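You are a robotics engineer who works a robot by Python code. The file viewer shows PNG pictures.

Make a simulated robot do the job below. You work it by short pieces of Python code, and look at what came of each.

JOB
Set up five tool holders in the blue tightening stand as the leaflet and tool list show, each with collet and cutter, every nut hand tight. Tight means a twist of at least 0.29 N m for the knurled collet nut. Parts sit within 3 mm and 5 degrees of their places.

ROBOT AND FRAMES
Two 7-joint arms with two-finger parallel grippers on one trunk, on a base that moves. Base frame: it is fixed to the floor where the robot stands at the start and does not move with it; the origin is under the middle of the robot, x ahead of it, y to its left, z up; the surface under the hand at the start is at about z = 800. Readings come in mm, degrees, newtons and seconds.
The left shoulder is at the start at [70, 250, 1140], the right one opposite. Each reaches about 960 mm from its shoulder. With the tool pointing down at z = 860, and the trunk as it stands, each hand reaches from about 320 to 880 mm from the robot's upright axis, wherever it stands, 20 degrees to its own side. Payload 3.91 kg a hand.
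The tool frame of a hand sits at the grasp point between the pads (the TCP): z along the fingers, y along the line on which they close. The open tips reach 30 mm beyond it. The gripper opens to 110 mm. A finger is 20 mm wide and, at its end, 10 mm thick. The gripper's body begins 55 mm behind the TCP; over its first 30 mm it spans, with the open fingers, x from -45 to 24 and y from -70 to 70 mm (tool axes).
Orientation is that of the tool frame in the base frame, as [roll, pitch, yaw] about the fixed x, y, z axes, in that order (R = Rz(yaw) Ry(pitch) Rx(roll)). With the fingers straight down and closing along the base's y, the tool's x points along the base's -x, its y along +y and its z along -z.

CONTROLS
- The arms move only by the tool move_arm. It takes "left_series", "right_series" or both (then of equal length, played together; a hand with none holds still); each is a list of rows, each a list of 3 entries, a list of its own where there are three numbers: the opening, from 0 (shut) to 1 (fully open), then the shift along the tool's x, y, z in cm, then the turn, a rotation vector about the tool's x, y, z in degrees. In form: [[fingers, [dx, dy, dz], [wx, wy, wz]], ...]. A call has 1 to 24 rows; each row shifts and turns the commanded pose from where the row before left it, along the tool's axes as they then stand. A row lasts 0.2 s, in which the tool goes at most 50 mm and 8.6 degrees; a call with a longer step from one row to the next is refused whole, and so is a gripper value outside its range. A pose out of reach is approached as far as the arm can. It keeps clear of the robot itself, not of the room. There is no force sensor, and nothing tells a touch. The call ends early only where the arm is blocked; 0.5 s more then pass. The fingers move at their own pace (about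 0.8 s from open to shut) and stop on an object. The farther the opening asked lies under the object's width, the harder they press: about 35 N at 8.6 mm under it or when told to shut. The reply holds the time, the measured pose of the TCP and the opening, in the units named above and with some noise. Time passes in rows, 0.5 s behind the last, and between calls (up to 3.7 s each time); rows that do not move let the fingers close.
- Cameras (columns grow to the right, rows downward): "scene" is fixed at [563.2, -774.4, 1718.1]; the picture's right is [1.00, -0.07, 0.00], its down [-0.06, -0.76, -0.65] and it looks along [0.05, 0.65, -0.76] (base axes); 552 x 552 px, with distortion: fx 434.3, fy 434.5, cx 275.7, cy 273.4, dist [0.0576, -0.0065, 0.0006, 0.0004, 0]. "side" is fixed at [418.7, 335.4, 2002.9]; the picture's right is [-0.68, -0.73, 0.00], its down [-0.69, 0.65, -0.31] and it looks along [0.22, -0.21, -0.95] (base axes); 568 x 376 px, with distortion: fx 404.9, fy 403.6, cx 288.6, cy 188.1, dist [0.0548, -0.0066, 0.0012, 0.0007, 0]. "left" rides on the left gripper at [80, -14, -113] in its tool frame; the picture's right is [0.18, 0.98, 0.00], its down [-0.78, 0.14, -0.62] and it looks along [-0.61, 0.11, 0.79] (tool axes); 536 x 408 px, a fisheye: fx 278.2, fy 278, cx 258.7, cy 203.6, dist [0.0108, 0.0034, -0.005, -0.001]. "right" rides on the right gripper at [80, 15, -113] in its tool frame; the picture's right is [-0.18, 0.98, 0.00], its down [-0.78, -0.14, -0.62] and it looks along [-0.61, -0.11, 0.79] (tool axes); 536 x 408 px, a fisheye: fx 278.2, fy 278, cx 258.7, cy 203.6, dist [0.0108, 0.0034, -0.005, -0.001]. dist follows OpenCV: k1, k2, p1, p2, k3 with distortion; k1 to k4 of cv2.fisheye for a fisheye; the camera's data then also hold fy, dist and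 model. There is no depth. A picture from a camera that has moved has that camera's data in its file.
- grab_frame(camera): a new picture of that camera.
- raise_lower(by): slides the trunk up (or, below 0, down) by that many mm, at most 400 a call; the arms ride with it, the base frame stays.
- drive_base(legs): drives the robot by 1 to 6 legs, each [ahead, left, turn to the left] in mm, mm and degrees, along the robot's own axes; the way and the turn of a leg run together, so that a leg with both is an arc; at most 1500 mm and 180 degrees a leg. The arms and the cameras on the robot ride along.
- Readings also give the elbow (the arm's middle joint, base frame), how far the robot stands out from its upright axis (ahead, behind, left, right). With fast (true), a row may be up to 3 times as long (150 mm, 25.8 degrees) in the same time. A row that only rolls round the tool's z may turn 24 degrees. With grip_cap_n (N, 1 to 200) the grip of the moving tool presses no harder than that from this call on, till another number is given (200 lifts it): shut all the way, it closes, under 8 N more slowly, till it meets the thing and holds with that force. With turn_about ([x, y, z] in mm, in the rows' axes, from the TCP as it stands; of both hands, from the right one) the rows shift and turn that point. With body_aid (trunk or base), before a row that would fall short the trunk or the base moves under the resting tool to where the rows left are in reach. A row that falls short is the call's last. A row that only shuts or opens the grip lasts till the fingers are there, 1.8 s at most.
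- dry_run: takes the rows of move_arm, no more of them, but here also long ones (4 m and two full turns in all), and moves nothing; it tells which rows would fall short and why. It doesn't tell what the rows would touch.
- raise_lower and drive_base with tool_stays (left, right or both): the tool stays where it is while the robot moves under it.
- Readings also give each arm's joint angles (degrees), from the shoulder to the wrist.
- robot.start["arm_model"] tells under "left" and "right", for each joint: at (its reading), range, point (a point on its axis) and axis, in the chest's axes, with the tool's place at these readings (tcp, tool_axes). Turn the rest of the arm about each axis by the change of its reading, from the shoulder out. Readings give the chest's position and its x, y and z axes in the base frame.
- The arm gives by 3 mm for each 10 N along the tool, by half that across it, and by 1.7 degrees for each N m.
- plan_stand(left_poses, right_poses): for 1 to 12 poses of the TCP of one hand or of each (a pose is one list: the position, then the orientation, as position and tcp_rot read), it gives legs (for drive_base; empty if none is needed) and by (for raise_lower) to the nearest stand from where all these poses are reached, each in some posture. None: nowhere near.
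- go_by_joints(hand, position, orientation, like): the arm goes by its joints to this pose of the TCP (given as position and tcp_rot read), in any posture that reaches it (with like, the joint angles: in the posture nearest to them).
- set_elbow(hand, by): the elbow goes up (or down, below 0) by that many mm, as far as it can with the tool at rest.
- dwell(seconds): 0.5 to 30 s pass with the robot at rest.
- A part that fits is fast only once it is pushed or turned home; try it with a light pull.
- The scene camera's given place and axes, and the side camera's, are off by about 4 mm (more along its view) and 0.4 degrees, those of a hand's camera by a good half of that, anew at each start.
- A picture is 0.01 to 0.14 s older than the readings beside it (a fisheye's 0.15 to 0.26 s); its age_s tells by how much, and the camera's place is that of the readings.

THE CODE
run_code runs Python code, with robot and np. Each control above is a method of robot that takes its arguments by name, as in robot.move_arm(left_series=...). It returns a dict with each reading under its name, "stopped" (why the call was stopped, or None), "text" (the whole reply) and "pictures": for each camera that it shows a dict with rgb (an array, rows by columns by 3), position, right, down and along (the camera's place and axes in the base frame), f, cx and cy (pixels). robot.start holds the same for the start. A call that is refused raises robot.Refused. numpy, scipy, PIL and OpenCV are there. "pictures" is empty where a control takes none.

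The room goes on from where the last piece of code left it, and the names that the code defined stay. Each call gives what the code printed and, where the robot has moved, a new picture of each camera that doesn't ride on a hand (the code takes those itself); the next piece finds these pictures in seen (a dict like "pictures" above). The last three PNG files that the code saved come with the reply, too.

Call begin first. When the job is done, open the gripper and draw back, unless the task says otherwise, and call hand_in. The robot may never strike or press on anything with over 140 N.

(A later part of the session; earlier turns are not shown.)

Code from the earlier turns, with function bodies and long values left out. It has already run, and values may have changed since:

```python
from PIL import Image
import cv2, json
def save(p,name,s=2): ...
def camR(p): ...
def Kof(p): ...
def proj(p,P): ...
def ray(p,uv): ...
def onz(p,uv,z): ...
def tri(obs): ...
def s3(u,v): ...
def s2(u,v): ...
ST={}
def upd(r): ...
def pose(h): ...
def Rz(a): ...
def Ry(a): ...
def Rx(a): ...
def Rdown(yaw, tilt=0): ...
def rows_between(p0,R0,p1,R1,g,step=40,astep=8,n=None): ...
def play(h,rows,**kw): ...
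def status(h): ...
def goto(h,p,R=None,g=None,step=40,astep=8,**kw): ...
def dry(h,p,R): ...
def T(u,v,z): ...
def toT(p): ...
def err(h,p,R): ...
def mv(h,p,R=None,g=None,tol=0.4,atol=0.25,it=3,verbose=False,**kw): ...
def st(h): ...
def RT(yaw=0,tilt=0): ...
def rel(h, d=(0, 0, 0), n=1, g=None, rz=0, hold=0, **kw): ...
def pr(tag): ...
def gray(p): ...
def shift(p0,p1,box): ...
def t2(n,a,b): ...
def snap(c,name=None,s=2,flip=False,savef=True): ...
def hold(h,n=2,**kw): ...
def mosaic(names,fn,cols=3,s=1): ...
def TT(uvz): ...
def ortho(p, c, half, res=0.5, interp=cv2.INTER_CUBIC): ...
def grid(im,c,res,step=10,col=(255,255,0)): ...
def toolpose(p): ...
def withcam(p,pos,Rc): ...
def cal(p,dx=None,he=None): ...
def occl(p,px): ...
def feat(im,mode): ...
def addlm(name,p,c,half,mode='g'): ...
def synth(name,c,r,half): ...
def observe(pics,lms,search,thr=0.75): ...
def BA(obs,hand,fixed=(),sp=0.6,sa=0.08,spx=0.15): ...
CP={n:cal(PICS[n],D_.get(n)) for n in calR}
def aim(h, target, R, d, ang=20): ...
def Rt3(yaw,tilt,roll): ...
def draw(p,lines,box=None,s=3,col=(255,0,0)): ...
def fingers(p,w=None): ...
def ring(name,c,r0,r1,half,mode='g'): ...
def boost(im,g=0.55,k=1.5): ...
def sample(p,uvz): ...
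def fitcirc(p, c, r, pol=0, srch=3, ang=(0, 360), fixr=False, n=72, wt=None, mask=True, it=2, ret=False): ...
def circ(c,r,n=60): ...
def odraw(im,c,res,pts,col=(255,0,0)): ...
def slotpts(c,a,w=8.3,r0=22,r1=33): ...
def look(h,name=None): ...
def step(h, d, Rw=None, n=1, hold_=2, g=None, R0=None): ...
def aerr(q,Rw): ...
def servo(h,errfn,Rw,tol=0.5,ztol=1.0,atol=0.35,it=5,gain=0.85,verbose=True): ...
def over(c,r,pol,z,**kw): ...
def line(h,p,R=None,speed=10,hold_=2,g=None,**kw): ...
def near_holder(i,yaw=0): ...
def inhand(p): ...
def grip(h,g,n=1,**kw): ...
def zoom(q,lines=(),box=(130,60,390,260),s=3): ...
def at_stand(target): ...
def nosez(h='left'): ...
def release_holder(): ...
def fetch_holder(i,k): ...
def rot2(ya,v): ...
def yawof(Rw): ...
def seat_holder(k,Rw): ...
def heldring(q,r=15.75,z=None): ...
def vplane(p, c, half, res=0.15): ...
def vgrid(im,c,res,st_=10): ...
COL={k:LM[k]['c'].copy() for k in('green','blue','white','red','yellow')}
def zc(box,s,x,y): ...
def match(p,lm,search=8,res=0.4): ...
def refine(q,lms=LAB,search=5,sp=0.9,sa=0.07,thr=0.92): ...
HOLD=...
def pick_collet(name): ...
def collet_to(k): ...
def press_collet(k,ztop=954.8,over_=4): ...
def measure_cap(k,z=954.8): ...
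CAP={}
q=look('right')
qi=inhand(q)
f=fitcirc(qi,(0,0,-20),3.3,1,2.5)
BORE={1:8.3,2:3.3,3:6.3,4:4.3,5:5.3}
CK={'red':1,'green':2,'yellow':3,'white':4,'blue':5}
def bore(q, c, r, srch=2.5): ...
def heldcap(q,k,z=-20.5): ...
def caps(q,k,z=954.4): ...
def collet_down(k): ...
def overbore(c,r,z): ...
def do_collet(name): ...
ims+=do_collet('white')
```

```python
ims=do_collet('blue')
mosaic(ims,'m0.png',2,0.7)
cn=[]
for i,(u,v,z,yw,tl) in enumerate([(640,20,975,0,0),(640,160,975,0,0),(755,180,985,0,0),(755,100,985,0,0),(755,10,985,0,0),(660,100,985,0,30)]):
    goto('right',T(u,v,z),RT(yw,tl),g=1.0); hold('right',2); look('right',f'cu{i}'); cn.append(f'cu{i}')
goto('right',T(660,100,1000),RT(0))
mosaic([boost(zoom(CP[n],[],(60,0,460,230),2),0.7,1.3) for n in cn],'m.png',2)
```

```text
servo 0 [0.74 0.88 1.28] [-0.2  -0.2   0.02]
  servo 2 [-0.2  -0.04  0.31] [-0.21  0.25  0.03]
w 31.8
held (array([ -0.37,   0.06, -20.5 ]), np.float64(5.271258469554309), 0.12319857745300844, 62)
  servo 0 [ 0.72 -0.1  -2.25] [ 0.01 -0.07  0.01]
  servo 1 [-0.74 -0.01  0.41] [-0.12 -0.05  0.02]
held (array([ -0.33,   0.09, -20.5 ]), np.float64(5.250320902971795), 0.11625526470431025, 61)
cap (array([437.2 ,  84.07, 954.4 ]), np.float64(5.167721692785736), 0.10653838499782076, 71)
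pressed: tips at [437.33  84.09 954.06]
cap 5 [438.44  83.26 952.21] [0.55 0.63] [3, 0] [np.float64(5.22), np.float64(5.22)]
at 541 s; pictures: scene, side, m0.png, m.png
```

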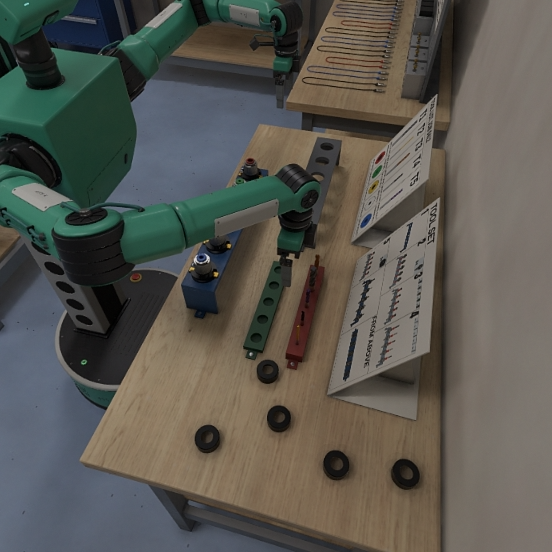

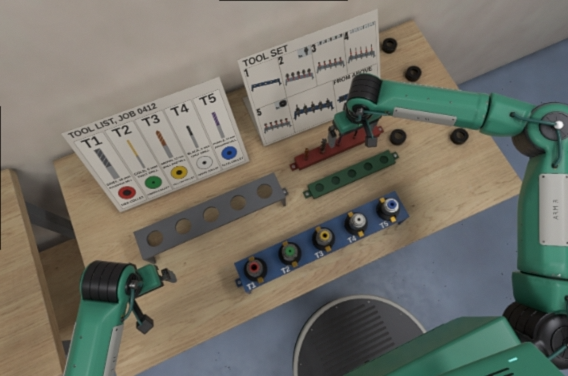

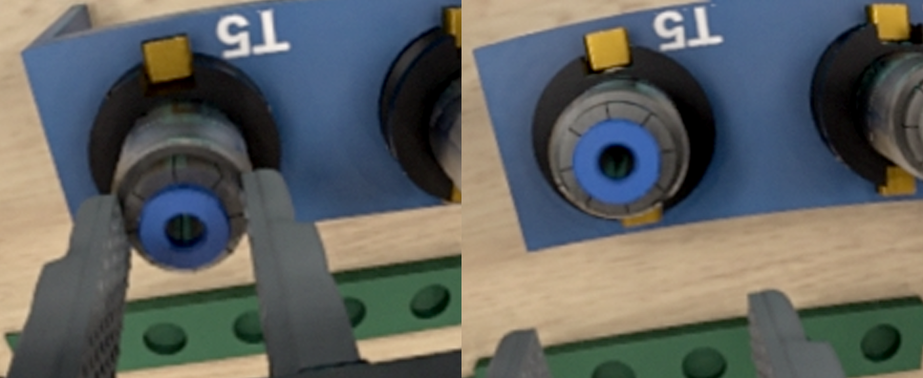

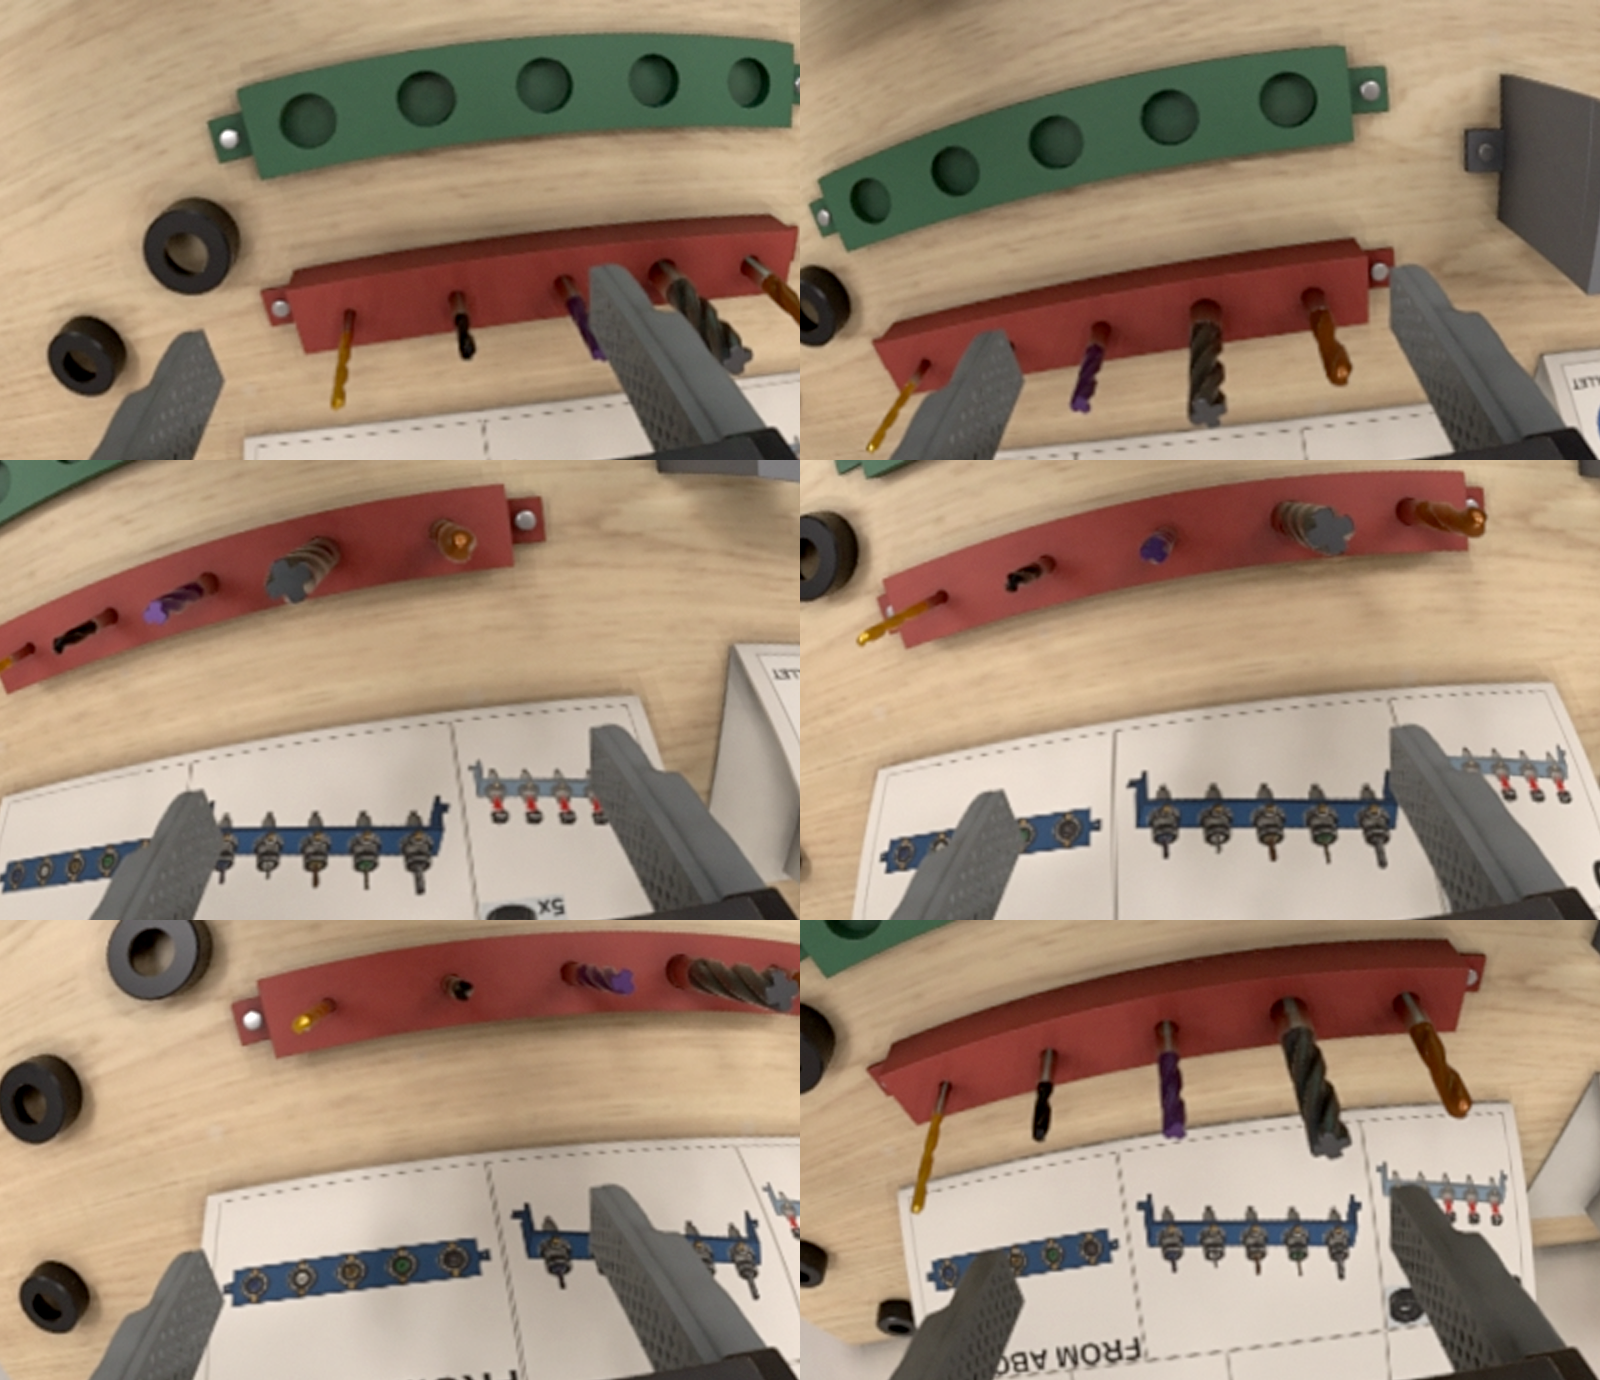

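```python
bx=(60,0,460,230)
tips={'gold':{0:(338,403),1:(72,447),3:(62,180),4:(299,105),5:(117,288)},'black':{0:(466,350),2:(60,185),3:(212,122),4:(461,70),5:(241,215)},
'purple':{1:(281,403),2:(155,152),3:(354,89),4:(623,60),5:(374,210)},'grey':{0:(736,358),1:(407,410),2:(289,120),3:(531,70),5:(529,224)},'brown':{1:(540,375),2:(458,82),3:(673,62),5:(660,187)}}
feet={'gold':{0:(349,316),1:(125,366),3:(142,137),4:(330,85),5:(145,166)},'black':{0:(458,299),2:(111,156),3:(247,105),5:(248,134)},
'purple':{0:(565,284),1:(301,330),2:(209,122),4:(570,53),5:(366,108)},'grey':{0:(663,272),1:(406,311),4:(680,51),5:(488,89)},'brown':{0:(750,262),1:(513,297),3:(607,51),5:(606,80)}}
CUT={}
for k in tips:
    X,e=tri([(CP[f'cu{i}'],zc(bx,2,*uv)) for i,uv in tips[k].items()]); Y,e2=tri([(CP[f'cu{i}'],zc(bx,2,*uv)) for i,uv in feet[k].items()])
    CUT[k]=(toT(X),toT(Y)); print(k,toT(X),np.round(e,1),toT(Y),np.round(e2,1))
ims=[]
for k in tips:
    c=np.array([*((CUT[k][0]+CUT[k][1])/2)[:2],875]); ims.append(grid(boost(vplane(CP['cu5'],c,(20,55),0.15),0.7,1.3),(875,0),0.15))
mosaic(ims,'m.png',5)
```

```text
gold [697.19 -14.16 903.95] [0.6 0.5 0.3 0.7 0.4] [697.22 -13.45 830.49] [0.6 1.1 0.7 1.  0.9]
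black [697.79  41.99 879.05] [0.7 1.4 1.2 0.4 1.5] [698.04  42.33 827.56] [0.8 0.8 0.7 0.9]
purple [697.19  98.21 893.6 ] [0.7 1.6 0.9 0.6 0.7] [697.85  98.36 828.26] [0.9 1.5 1.6 0.6 0.4]
grey [697.56 154.22 911.08] [0.6 1.4 2.3 0.6 1.2] [697.39 154.12 828.52] [0.7 0.6 0.6 0.3]
brown [697.41 209.44 898.95] [0.9 2.4 1.4 0.3] [696.73 209.5  829.38] [1.2 0.5 1.3 0.3]
at 541 s; pictures: m.png
```

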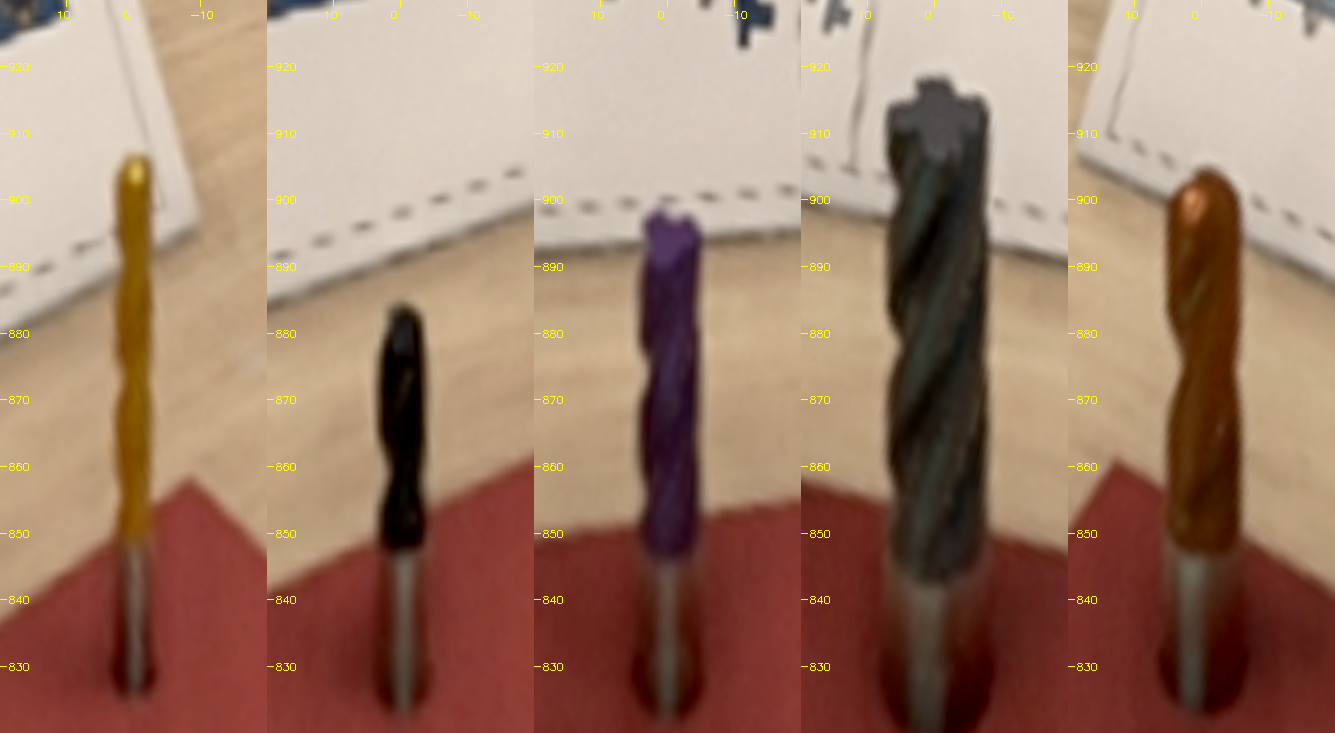

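```python
CD={'grey':16,'gold':6,'brown':12,'black':8,'purple':10}; CT={'grey':1,'gold':2,'brown':3,'black':4,'purple':5}
CXY={k:((CUT[k][0]+CUT[k][1])/2)[:2] for k in CUT}
def at_read(target): return lambda q: np.array(target)-toT(q['tcp'])
def near_cutter(name):
    h='right'; c=CXY[name]
    goto(h,T(c[0],c[1],1000),RT(0),g=(CD[name]+16)/110); line(h,T(c[0],c[1],950),RT(0),speed=20)
    servo(h,at_read((*c,950)),RT(0),tol=1.2,ztol=2,it=2,verbose=False)
    step(h,(0,0,-60),n=5)
    q,e=servo(h,at_read((*c,890)),RT(0),tol=0.9,ztol=1.2,atol=0.25,it=4)
    return q
def axis_lines(c,r,z0,z1): return [circ((c[0],c[1],z),r) for z in(z0,z1)]
q=near_cutter('grey'); st('right')
a=boost(zoom(q,axis_lines(CXY['grey'],8,829,911),(200,70,340,260),5),0.7,1.3)
Image.fromarray(a).save('m.png')
```

```text
servo 0 [-1.96  1.69  1.16] [-0.02  0.09 -0.32]
  servo 2 [ 0.67 -0.03  0.  ] [-0.02  0.17  0.14]
right uvz [696.7 154.  890.5] rv [-0.  -0.2 -0.1] w 32.0 q [  96.8   19.7 -110.5   71.   -77.9   74.7 -130.9] t 547.5
at 548 s; pictures: scene, side, m.png
```

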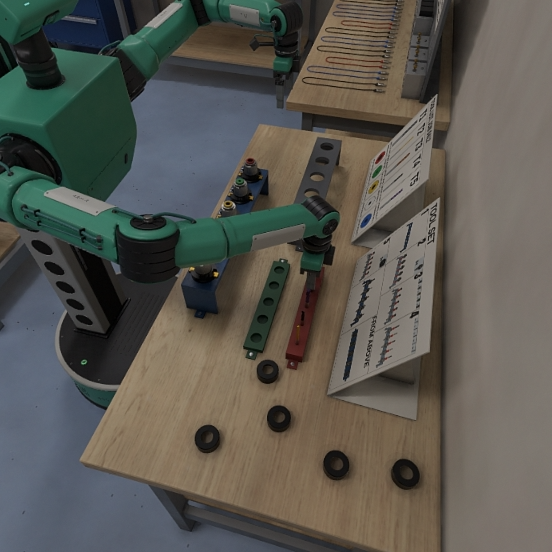

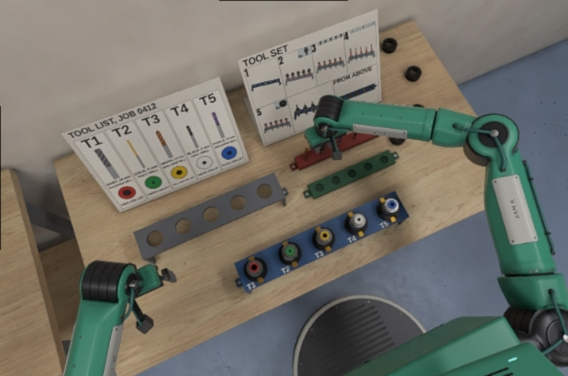

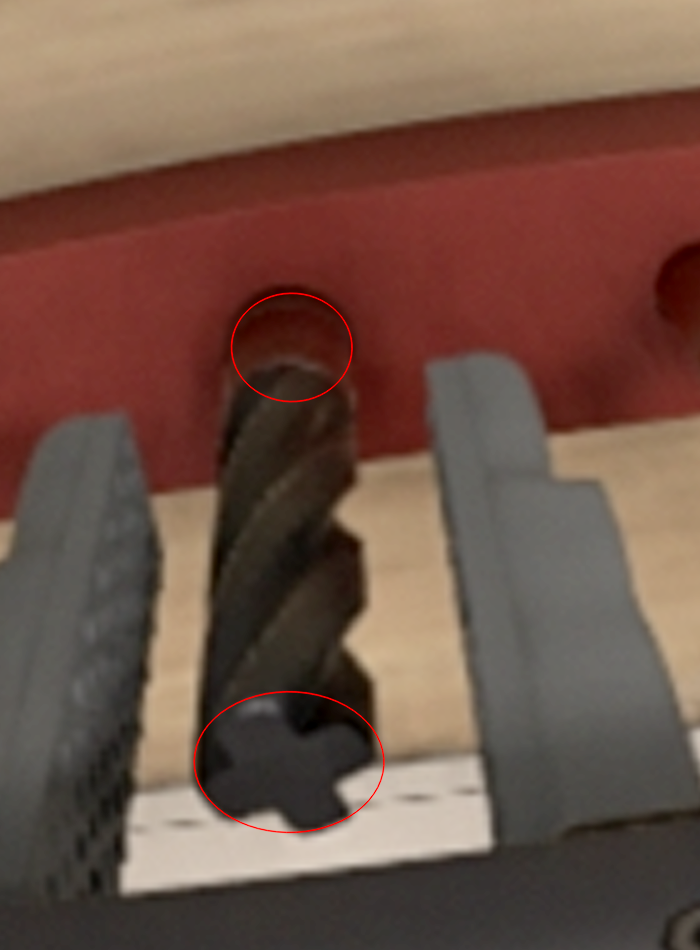

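```python
qpre=q
grip('right',0,2,grip_cap_n=200); hold('right',3); st('right'); qg=look('right')
step('right',(0,0,32),n=6,hold_=0); step('right',(0,0,90),n=4,hold_=0)
line('right',T(600,170,1060),RT(0),speed=25,hold_=0); line('right',T(560,270,1075),RT(0),speed=25); st('right')
q=look('right'); qi=inhand(q)
ims=[boost(zoom(inhand(x),axis_lines((0.3,0),8,-86,21),(215,70,315,260),5),0.7,1.3) for x in(qpre,qg,q)]
mosaic(ims,'m.png',3)
```

```text
right uvz [696.73 154.54 890.7 ] rv [-0.1 -0.2 -0.1] w 15.5 q [  96.8   19.5 -110.6   70.8  -77.9   74.8 -130.9] t 549.0
right uvz [ 556.87  269.25 1073.9 ] rv [ 0.2 -0.2  0.3] w 15.5 q [ 114.6   15.5 -103.2   90.8  -66.5   83.7 -108.8] t 555.5
at 556 s; pictures: scene, side, m.png
```

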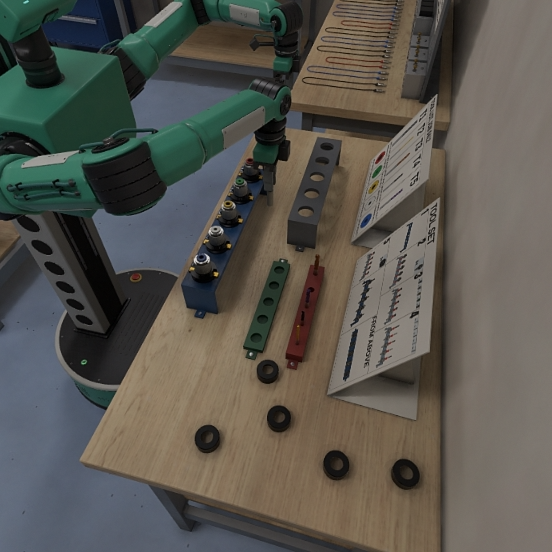

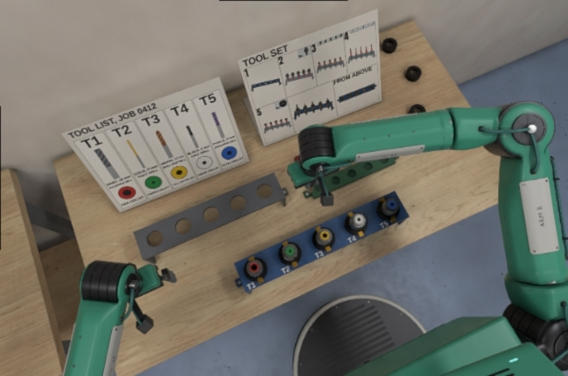

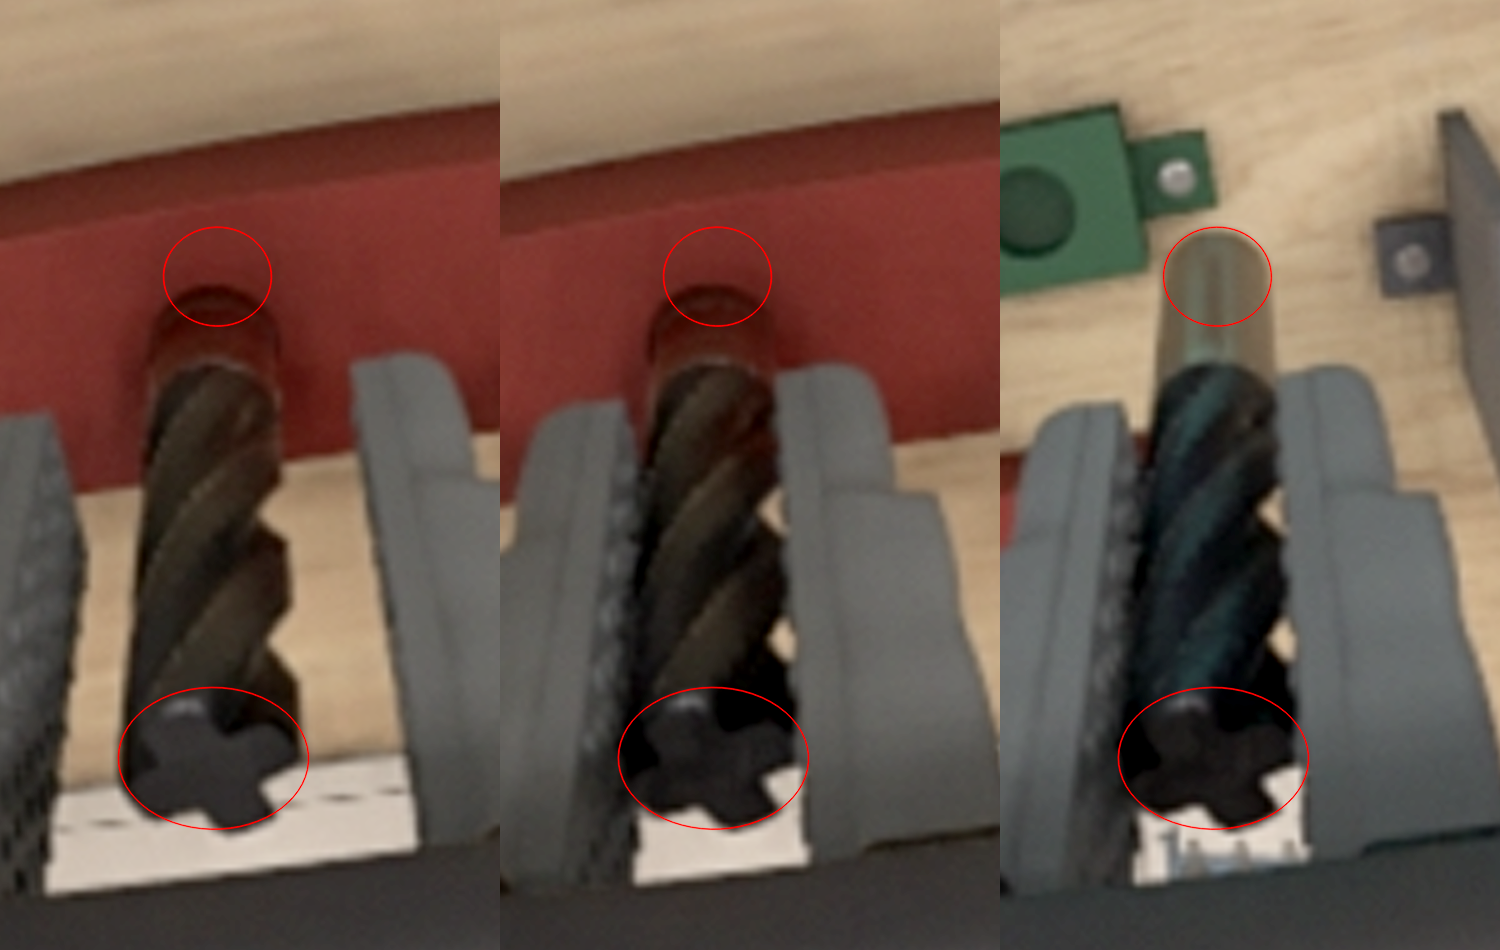

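```python
def endfit(q,r,z,c0=(0.5,0)):
    qi=inhand(q); o=fitcirc(qi,(*c0,z),r,1,srch=1.8,ang=(95,265),fixr=True,n=60); return o
def end_at(q,o,z):
    qi=inhand(q); cam=toT(qi['position']); r=o[1]
    # keep the near rim on the same ray
    rim=o[0]-np.array([r,0,0]); p=cam+(rim-cam)*(z-cam[2])/(rim[2]-cam[2]); return p+np.array([r,0,0])
for z in(-83,-85,-87): print(endfit(q,8,z))
qq=inhand(qg); print('hole',fitcirc(qq,(0.3,0,829-890.6),8.6,1,1.5,ang=(95,265)), fitcirc(qq,(0.3,0,829-890.6),8.6,1,1.5,ang=(95,265),fixr=True))
qend=q; k=1
line('right',T(*CAP[1][:2],1075),RT(0),speed=30,hold_=0); line('right',T(*CAP[1][:2],1050),RT(0),speed=10)
q,e=servo('right',at_stand((CAP[1][0]-0.7,CAP[1][1],1047)),RT(0),tol=0.6,ztol=1.2,atol=0.25,it=5); q=refine(q)
print(toT(q['tcp']),fitcirc(q,(*CAP[1][:2],954.2),12,0,1.5,ang=(60,300)))
Image.fromarray(boost(zoom(q,[circ((*CAP[1][:2],954.2),8.3)],(215,50,315,170),8),0.7,1.3)).save('m.png')
```

```text
(array([ -0.29,  -0.01, -83.  ]), 8.0, 0.10311413440733475, 60)
(array([  0.41,  -0.17, -85.  ]), 8.0, 0.10105487081178577, 60)
(array([  1.1 ,  -0.32, -87.  ]), 8.0, 0.09343267387707321, 60)
hole (array([  0.01,  -0.57, -61.6 ]), np.float64(8.759323774373245), 0.09561500940756051, 71) (array([ -0.19,  -0.58, -61.6 ]), 8.6, 0.09052967629419051, 70)
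  servo 0 [-0.52 -2.53 -4.19] [ 0.1  -0.08  0.24]
  servo 5 [ 0.62 -0.28 -0.29] [ 0.19 -0.27  0.17]
[ 437.45  484.56 1047.29] (array([438.83, 484.51, 954.2 ]), np.float64(12.0513246272617), 0.231684261585535, 66)
at 564 s; pictures: scene, side, m.png
```

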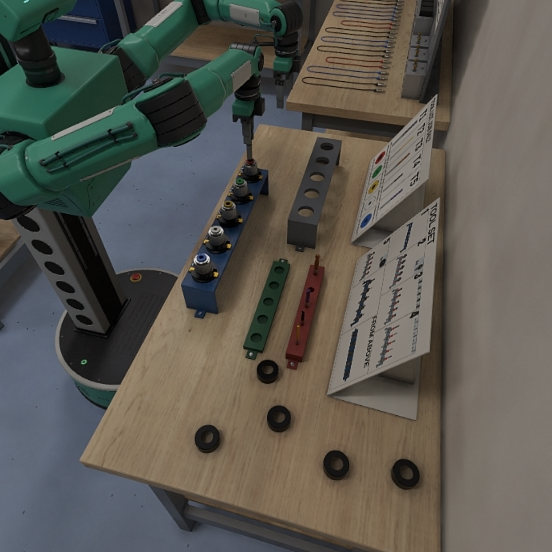

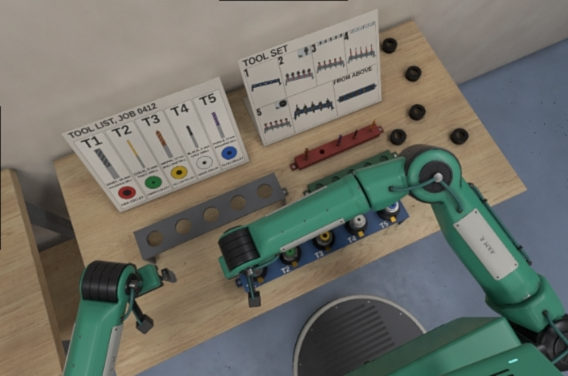

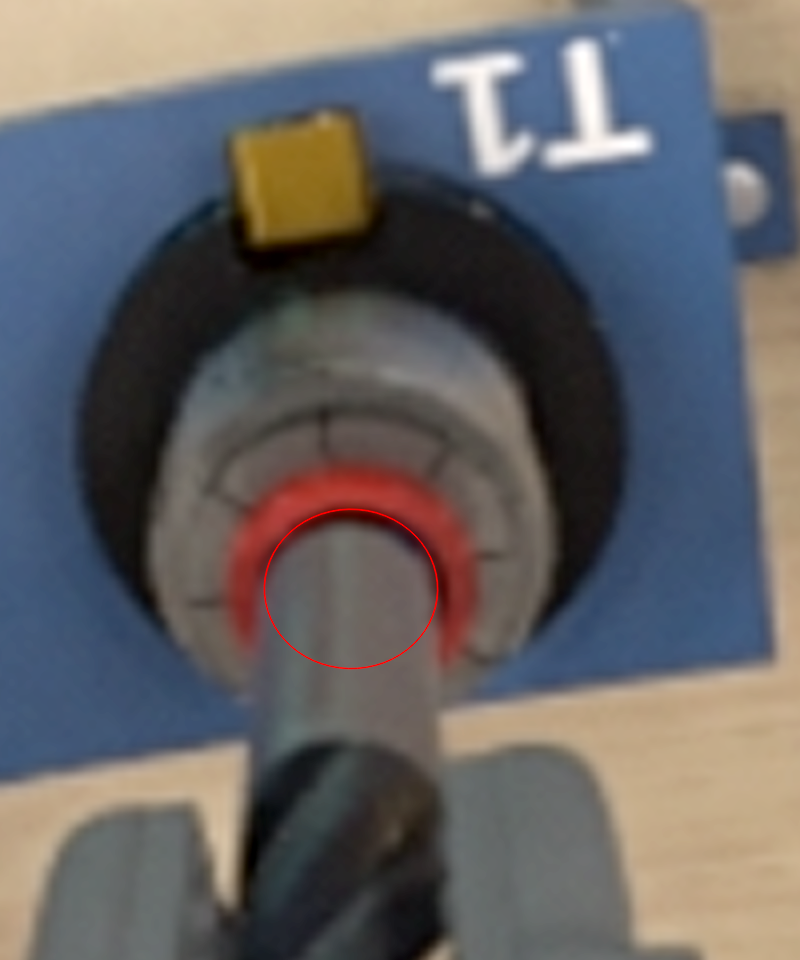

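```python
def endpos(q,E): return toT(q['tcp']+q['R']@RT(0).T@T(*E))
def at_end(target,E):
    def f(q):
        o=refine(q)
        if o['nobs']==0: raise Exception('no labels')
        return np.array(target)-endpos(o,E)
    return f
def where(E):
    q=refine(look('right')); return endpos(q,E),q
ZC=954.2
E=endfit(qend,8,-84)[0]; print(E)
tgt=np.array([438.8,484.35])
q,e=servo('right',at_end((*tgt,ZC+2.5),E),RT(0),tol=0.3,ztol=1.0,atol=0.3,it=10,gain=0.7)
a=boost(zoom(refine(q),[],(225,70,305,150),8),0.7,1.3)
for i in range(3):
    step('right',(0,0,-2.0),n=2,hold_=2); p_,q=where(E); print(p_-[*tgt,ZC],aerr(q,RT(0)))
mosaic([a,boost(zoom(q,[],(225,70,305,150),8),0.7,1.3)],'m.png',2)
```

```text
[  0.05  -0.11 -84.  ]
  servo 0 [ 1.67  0.17 -6.58] [ 0.19 -0.27  0.17]
  servo 3 [-0.03 -0.29 -0.38] [-0.29 -0.04  0.2 ]
[0.06 0.44 1.41] [-0.29 -0.06  0.17]
[ 0.19  0.48 -1.42] [-0.17 -0.13  0.19]
[ 0.12  0.4  -3.  ] [-0.16 -0.14  0.17]
at 569 s; pictures: scene, side, m.png
```

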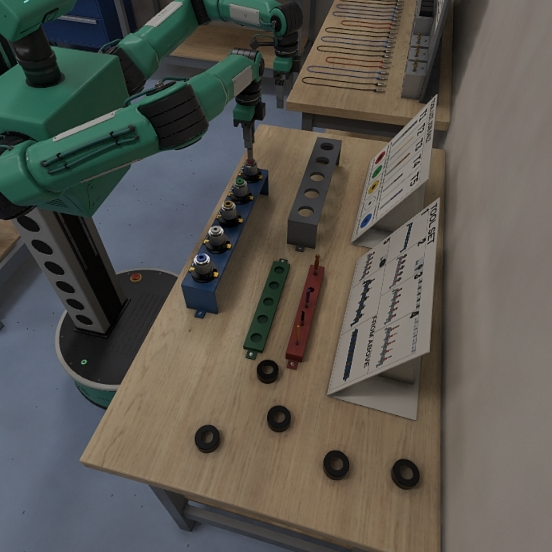

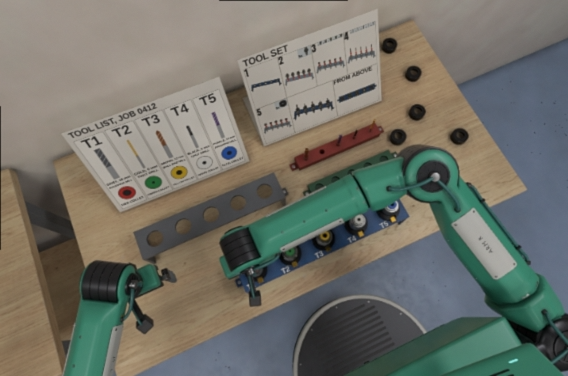

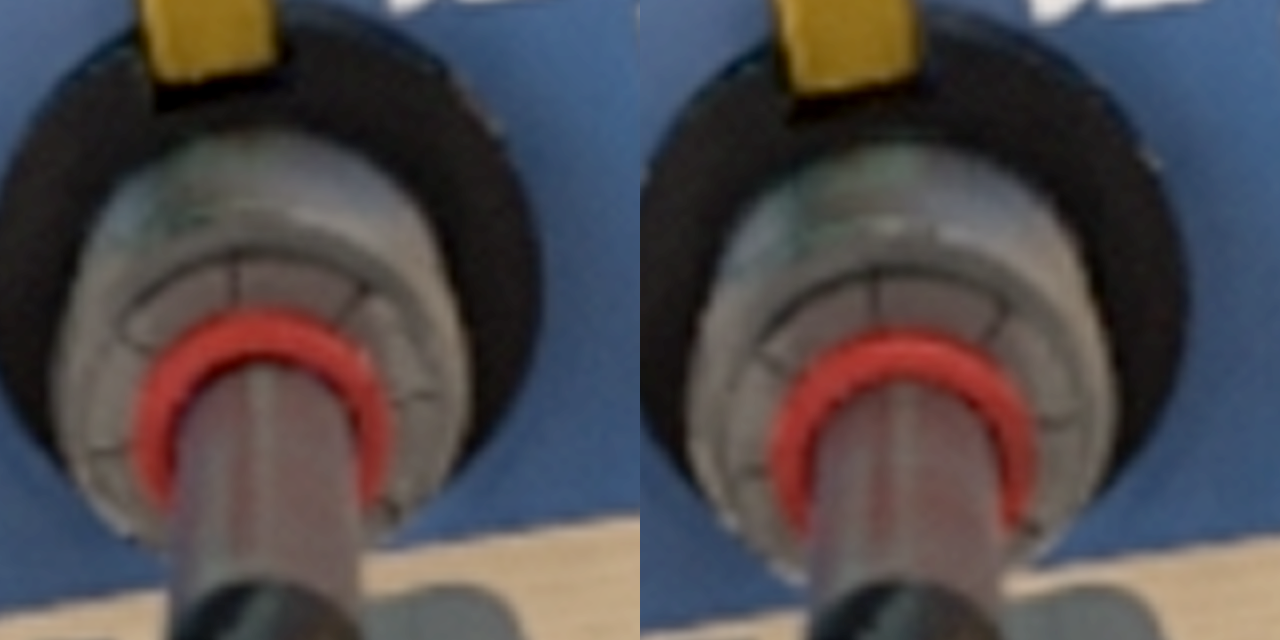

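```python
def push_in(tgt,E,maxd=51,stp=4):
    p_,q=where(E); zc=p_[2]; q0=q
    for i in range(25):
        d=min(stp,p_[2]-(ZC-maxd))
        if d<0.5: break
        if zc-p_[2]<-2: d=min(d,2.5)
        e=np.clip((np.array(tgt)-p_[:2])*0.4,-0.4,0.4)
        step('right',(*e,-d),n=2,hold_=2); zc-=d; p_,q=where(E)
        try: sh=shift(q0,q,(238,185,278,232))
        except Exception: sh=None
        print(p_-[*tgt,ZC],'lag',round(p_[2]-zc,1),aerr(q,RT(0)),sh)
        if p_[2]-zc>4.5: print('stall'); break
    return p_,q,p_[2]-zc
p_,q,lag=push_in(tgt,E)
Image.fromarray(boost(zoom(q,[],(200,70,340,260),5),0.7,1.3)).save('m.png')
```

```text
[-0.05 -0.14 -6.42] lag 0.6 [-0.31 -0.02  0.17] [0.03 0.03]
[ -0.44   0.52 -10.8 ] lag 0.2 [-0.2  -0.03  0.15] [ 0.01 -0.17]
[ -0.25   0.58 -14.7 ] lag 0.3 [-0.24 -0.11  0.15] [-0.03 -0.43]
[ -0.06   0.24 -19.35] lag -0.4 [-0.23 -0.09  0.18] [-0.   -0.35]
[  0.3    0.04 -24.17] lag -1.2 [-0.28 -0.04  0.17] [-0.   -0.31]
[  0.23   0.18 -27.7 ] lag -0.7 [-0.16 -0.14  0.17] [-0.05 -0.24]
[  0.38  -0.09 -32.36] lag -1.4 [-0.3  -0.14  0.15] [-0.04 -0.21]
[  0.39  -0.12 -35.67] lag -0.7 [-0.35 -0.02  0.19] [-0.06 -0.23]
[  0.14  -0.27 -37.05] lag 1.9 [-0.16 -0.01  0.2 ] [-0.06 -0.24]
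[  0.17  -0.19 -37.25] lag 5.7 [-0.09  0.19  0.23] [-0.07 -0.27]
stall
at 578 s; pictures: scene, side, m.png
```

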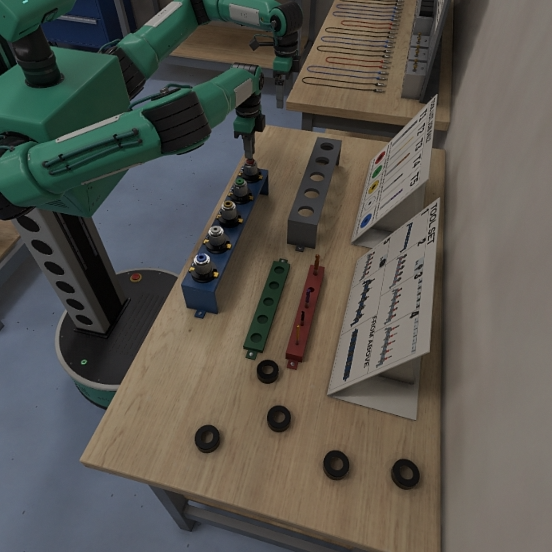

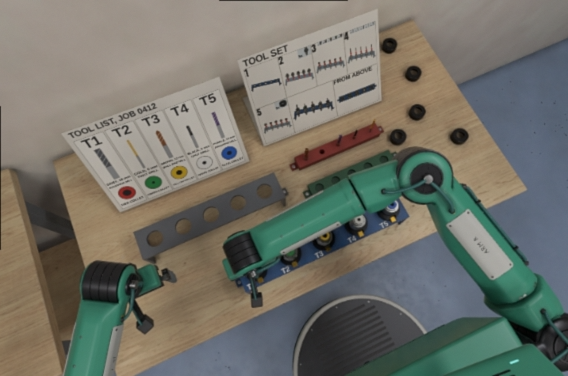

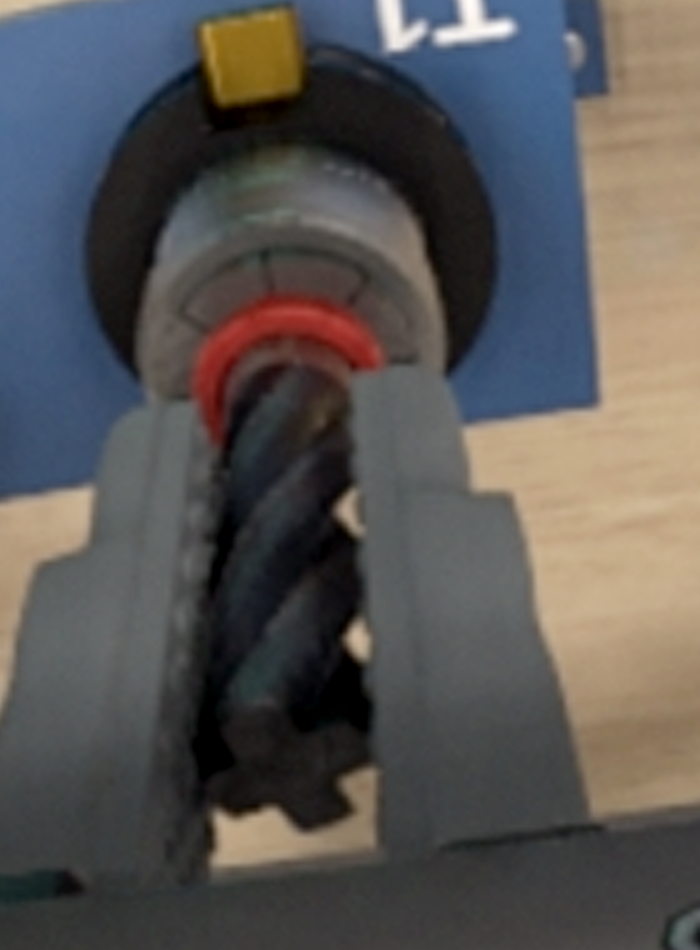

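```python
def release_cutter(name,lag):
    step('right',(0,0,max(0,lag-1)),hold_=1); grip('right',(CD[name]+18)/110); hold('right',2)
    q=refine(look('right')); st('right')
    step('right',(0,0,85),n=6,hold_=1); return q
q=release_cutter('grey',lag); imA=boost(zoom(q,[],(215,70,315,260),5),0.7,1.3)
def fetch_cutter(name):
    h='right'; c=CXY[name]; p=toT(pose(h)[0])
    goto(h,T(560,p[1],1085),RT(0)); goto(h,T(c[0],c[1],1040),RT(0))
    qpre=near_cutter(name); st(h)
    grip(h,0,2,grip_cap_n=200); hold(h,3); qg=look(h); print('w',ST['right_grip_width'],toT(qg['tcp']))
    step(h,(0,0,32),n=6,hold_=0); step(h,(0,0,100),n=4,hold_=0)
    line(h,T(600,c[1],1065),RT(0),speed=25,hold_=0); line(h,T(540,275,1075),RT(0),speed=25)
    q=look(h); zt=(toT(qg['tcp'])[2]+toT(qpre['tcp'])[2])/2; ze=806.5-zt; r=CD[name]/2
    o=endfit(q,r,ze,(0,0)); print('end',o,'read axis',c-toT(qpre['tcp'])[:2])
    ims=[boost(zoom(inhand(x),axis_lines(o[0],r,ze,CUT[name][0][2]-zt),(215,70,315,260),5),0.7,1.3) for x in(qpre,q)]
    return q,o,ims
qend,o,ims=fetch_cutter('gold')
mosaic([imA]+ims,'m.png',3)
```

```text
right uvz [437.6 485.  998.6] rv [-0.  -0.1 -0.2] w 34.7 q [ 111.7  -13.  -103.6   83.   -66.3   75.3  -89.1] t 579.7
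  servo 0 [1.17 0.84 0.32] [-0.05  0.01  0.08]
  servo 4 [ 0.83 -0.47 -1.22] [-0.05  0.05  0.1 ]
right uvz [696.09 -13.22 891.6 ] rv [ 0.1 -0.1  0. ] w 22.8 q [  98.5   36.2 -113.1   75.   -78.4   74.3 -143.7] t 594.1
w 4.7 [697.08 -12.34 890.97]
end (array([  0.26,  -0.31, -84.59]), 3.0, 0.12085827593513998, 38) read axis [ 0.83 -0.47]
at 603 s; pictures: scene, side, m.png
```

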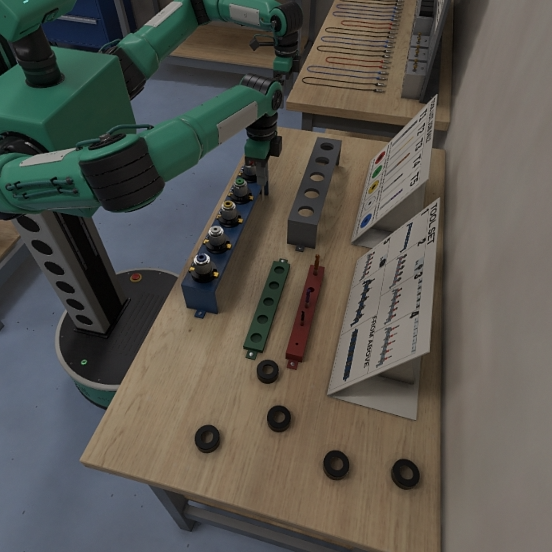

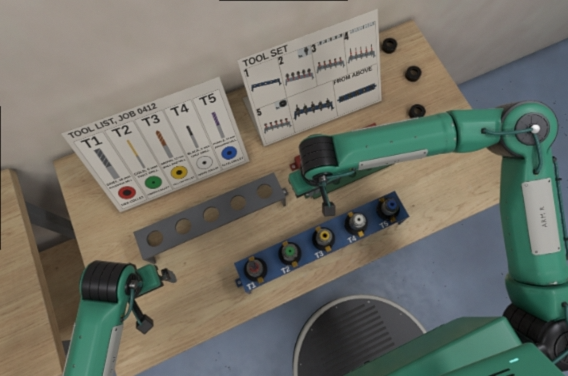

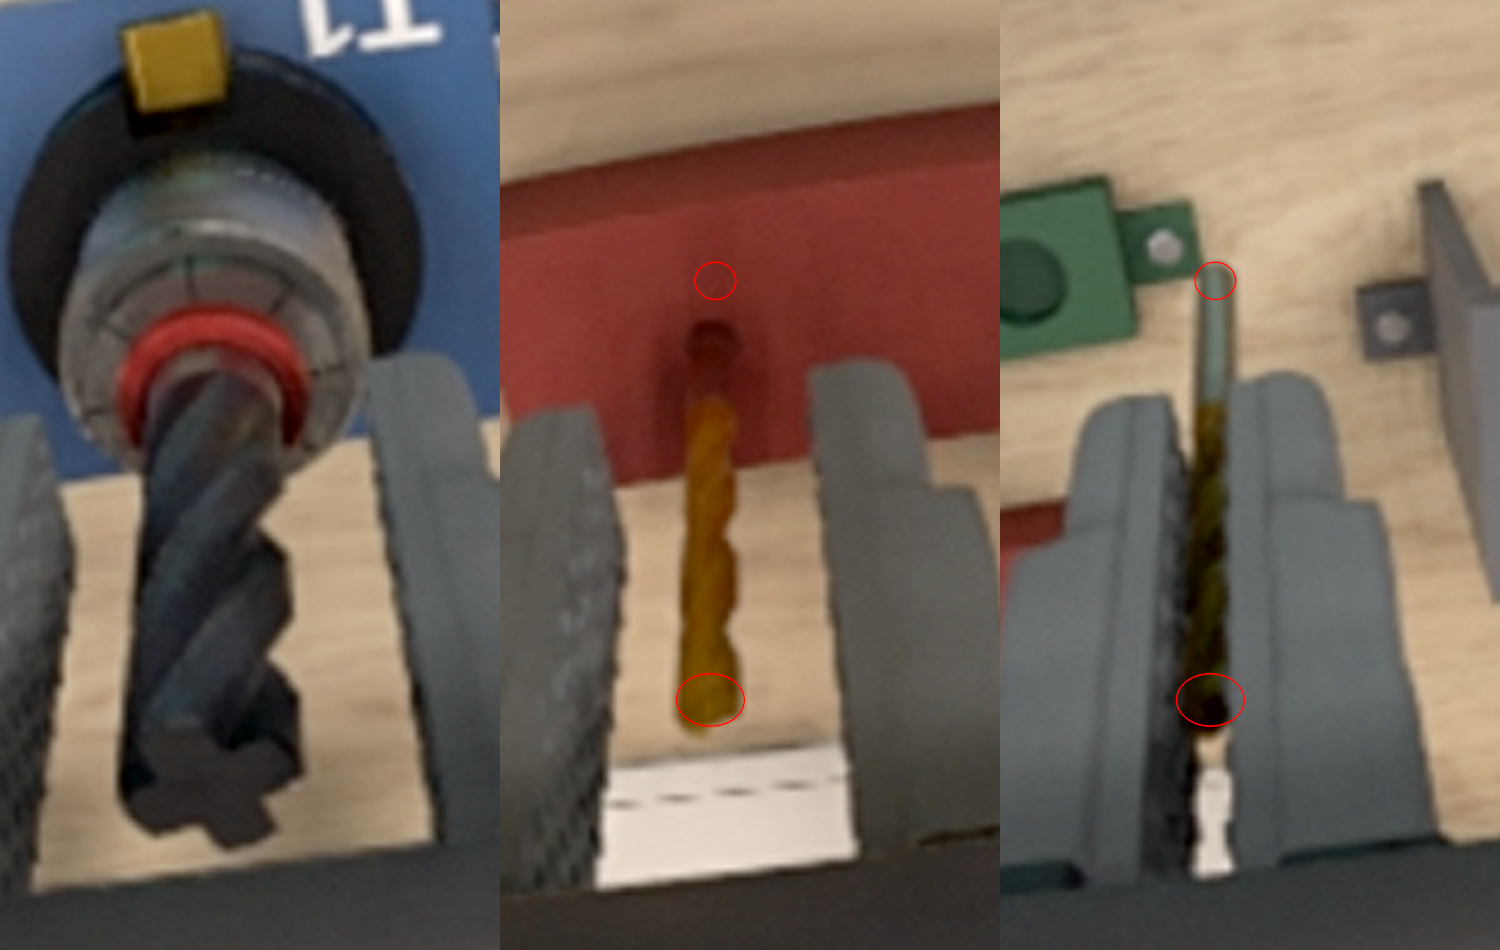

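```python
def end_measure(r,ze):
    line('right',T(530,295,1075),RT(0),speed=25); Es=[]
    for i in range(3):
        q=look('right'); o=endfit(q,r,ze,(0.3,0)); Es.append(o[0])
    print('end',np.array(Es),o[2:]); return np.mean(Es,0),boost(zoom(inhand(q),[circ(np.mean(Es,0),r)],(235,105,280,150),14),0.7,1.3)
def enter(k,E,tgt,tries=1):
    h='right'
    line(h,T(tgt[0],tgt[1],1075),RT(0),speed=30,hold_=0); line(h,T(tgt[0],tgt[1],ZC-E[2]+12),RT(0),speed=10)
    servo(h,at_end((*tgt,ZC+9),E),RT(0),tol=0.8,ztol=1.5,atol=0.3,it=4,verbose=False)
    return try_enter(k,E,tgt)
def try_enter(k,E,tgt):
    h='right'
    q,e=servo(h,at_end((*tgt,ZC+2.0),E),RT(0),tol=0.3,ztol=1.0,atol=0.35,it=12,gain=0.7)
    a=boost(zoom(refine(q),[],(225,70,305,150),8),0.7,1.3); zc=ZC+2-e[2]; p_=np.r_[tgt-e[:2],zc]
    for i in range(5):
        ee=np.clip((np.array(tgt)-p_[:2])*0.6,-0.5,0.5)
        step(h,(*ee,-1.6),n=2,hold_=2); zc-=1.6; p_,q=where(E); print(p_-[*tgt,ZC],'lag',round(p_[2]-zc,1),aerr(q,RT(0)))
        if p_[2]<ZC-2.5 or p_[2]-zc>3: break
    return p_[2]<ZC-2.2,p_[2]-zc,[a,boost(zoom(q,[],(225,70,305,150),8),0.7,1.3)]
E,imE=end_measure(3,o[0][2]); tgt=CAP[2][:2].copy()
ok,lag,ims=enter(2,E,tgt); print(ok,lag)
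mosaic([cv2.resize(imE,(640,640))]+ims,'m.png',3,0.8)
```

```text
end [[  0.44  -0.07 -84.59]
 [  0.43  -0.06 -84.59]
 [  0.42  -0.02 -84.59]] (0.18374426523678244, 60)
  servo 0 [ 0.32  0.02 -7.17] [-0.03 -0.24 -0.15]
  servo 5 [-0.22 -0.2   0.32] [ 0.04  0.05 -0.1 ]
[ 0.07 -0.27  0.18] lag 0.1 [ 0.04  0.06 -0.12]
[ 0.03 -0.02 -1.44] lag 0.1 [ 0.17  0.15 -0.12]
[ 0.18  0.25 -3.02] lag 0.1 [ 0.25  0.15 -0.14]
True 0.09627933474087058
at 616 s; pictures: scene, side, m.png
```

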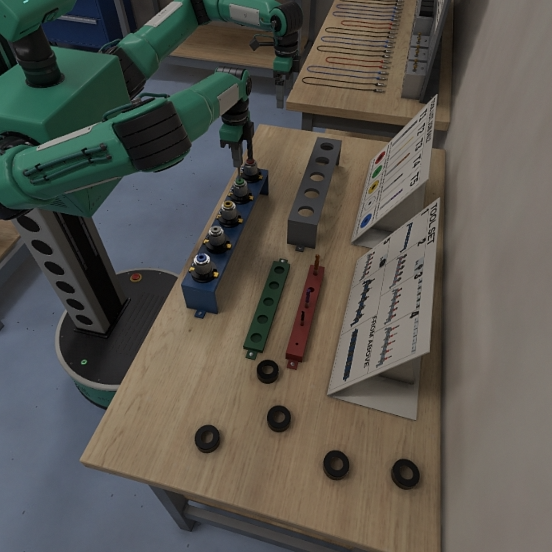

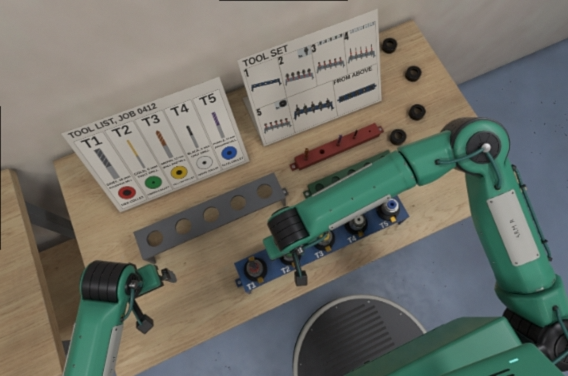

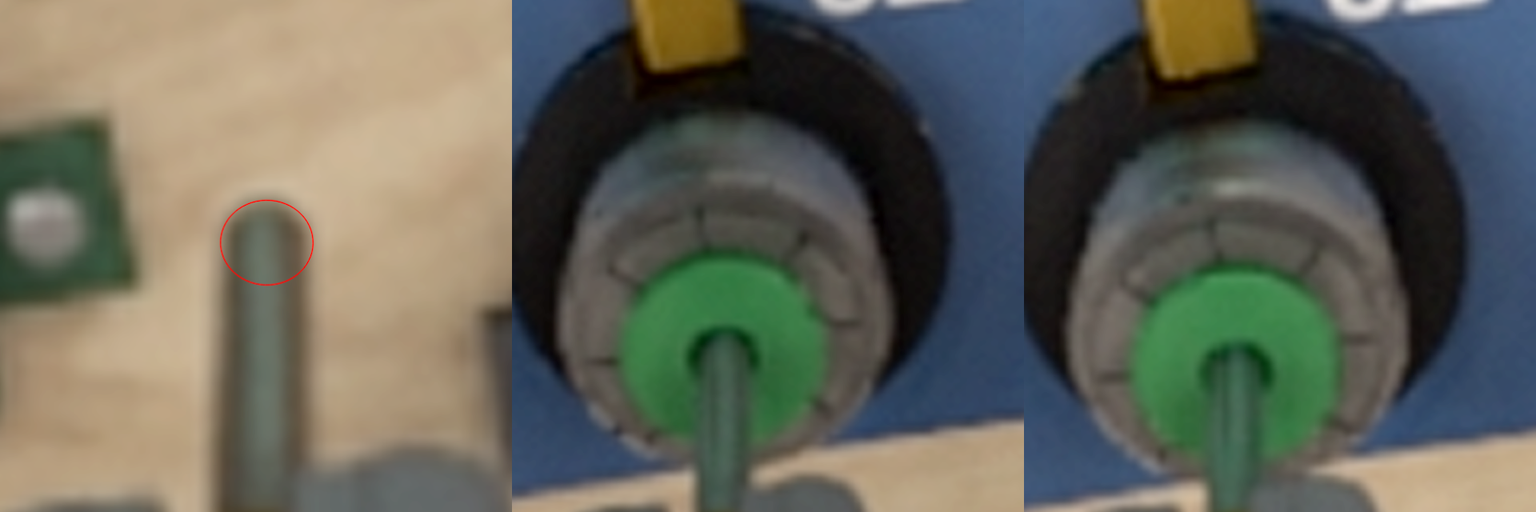

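```python
p_,q,lag=push_in(tgt,E)
Image.fromarray(boost(zoom(q,[],(200,70,340,260),4),0.7,1.3)).save('m.png')
```

```text
[ 0.33  0.5  -7.16] lag -0.1 [ 0.19 -0.   -0.13] [-0.01  0.19]
[  0.39   0.56 -11.1 ] lag -0.1 [ 0.19 -0.01 -0.13] [-0.02  0.12]
[  0.11  -0.07 -16.49] lag -1.5 [-0.08 -0.13 -0.11] [-0.01 -0.45]
[  0.12  -0.07 -19.68] lag -0.7 [ 0.06 -0.06 -0.08] [-0.04 -0.45]
[  0.13   0.13 -23.21] lag -0.2 [ 0.22 -0.08 -0.09] [-0.05 -0.49]
[  0.32   0.34 -26.52] lag 0.5 [ 0.2  -0.09 -0.08] [-0.03 -0.56]
[  0.32   0.39 -30.22] lag 0.8 [ 0.17 -0.11 -0.1 ] [-0.05 -0.34]
[  0.2    0.28 -34.76] lag 0.3 [ 0.02  0.11 -0.11] [-0.04 -0.31]
[  0.18   0.16 -38.62] lag 0.4 [-0.05  0.02 -0.13] [-0.04 -0.34]
[  0.18   0.05 -38.76] lag 4.3 [-0.23  0.18 -0.1 ] [-0.08 -0.19]
[  0.11   0.05 -38.79] lag 6.7 [-0.23  0.25 -0.08] [-0.04 -0.2 ]
stall
at 626 s; pictures: scene, side, m.png
```

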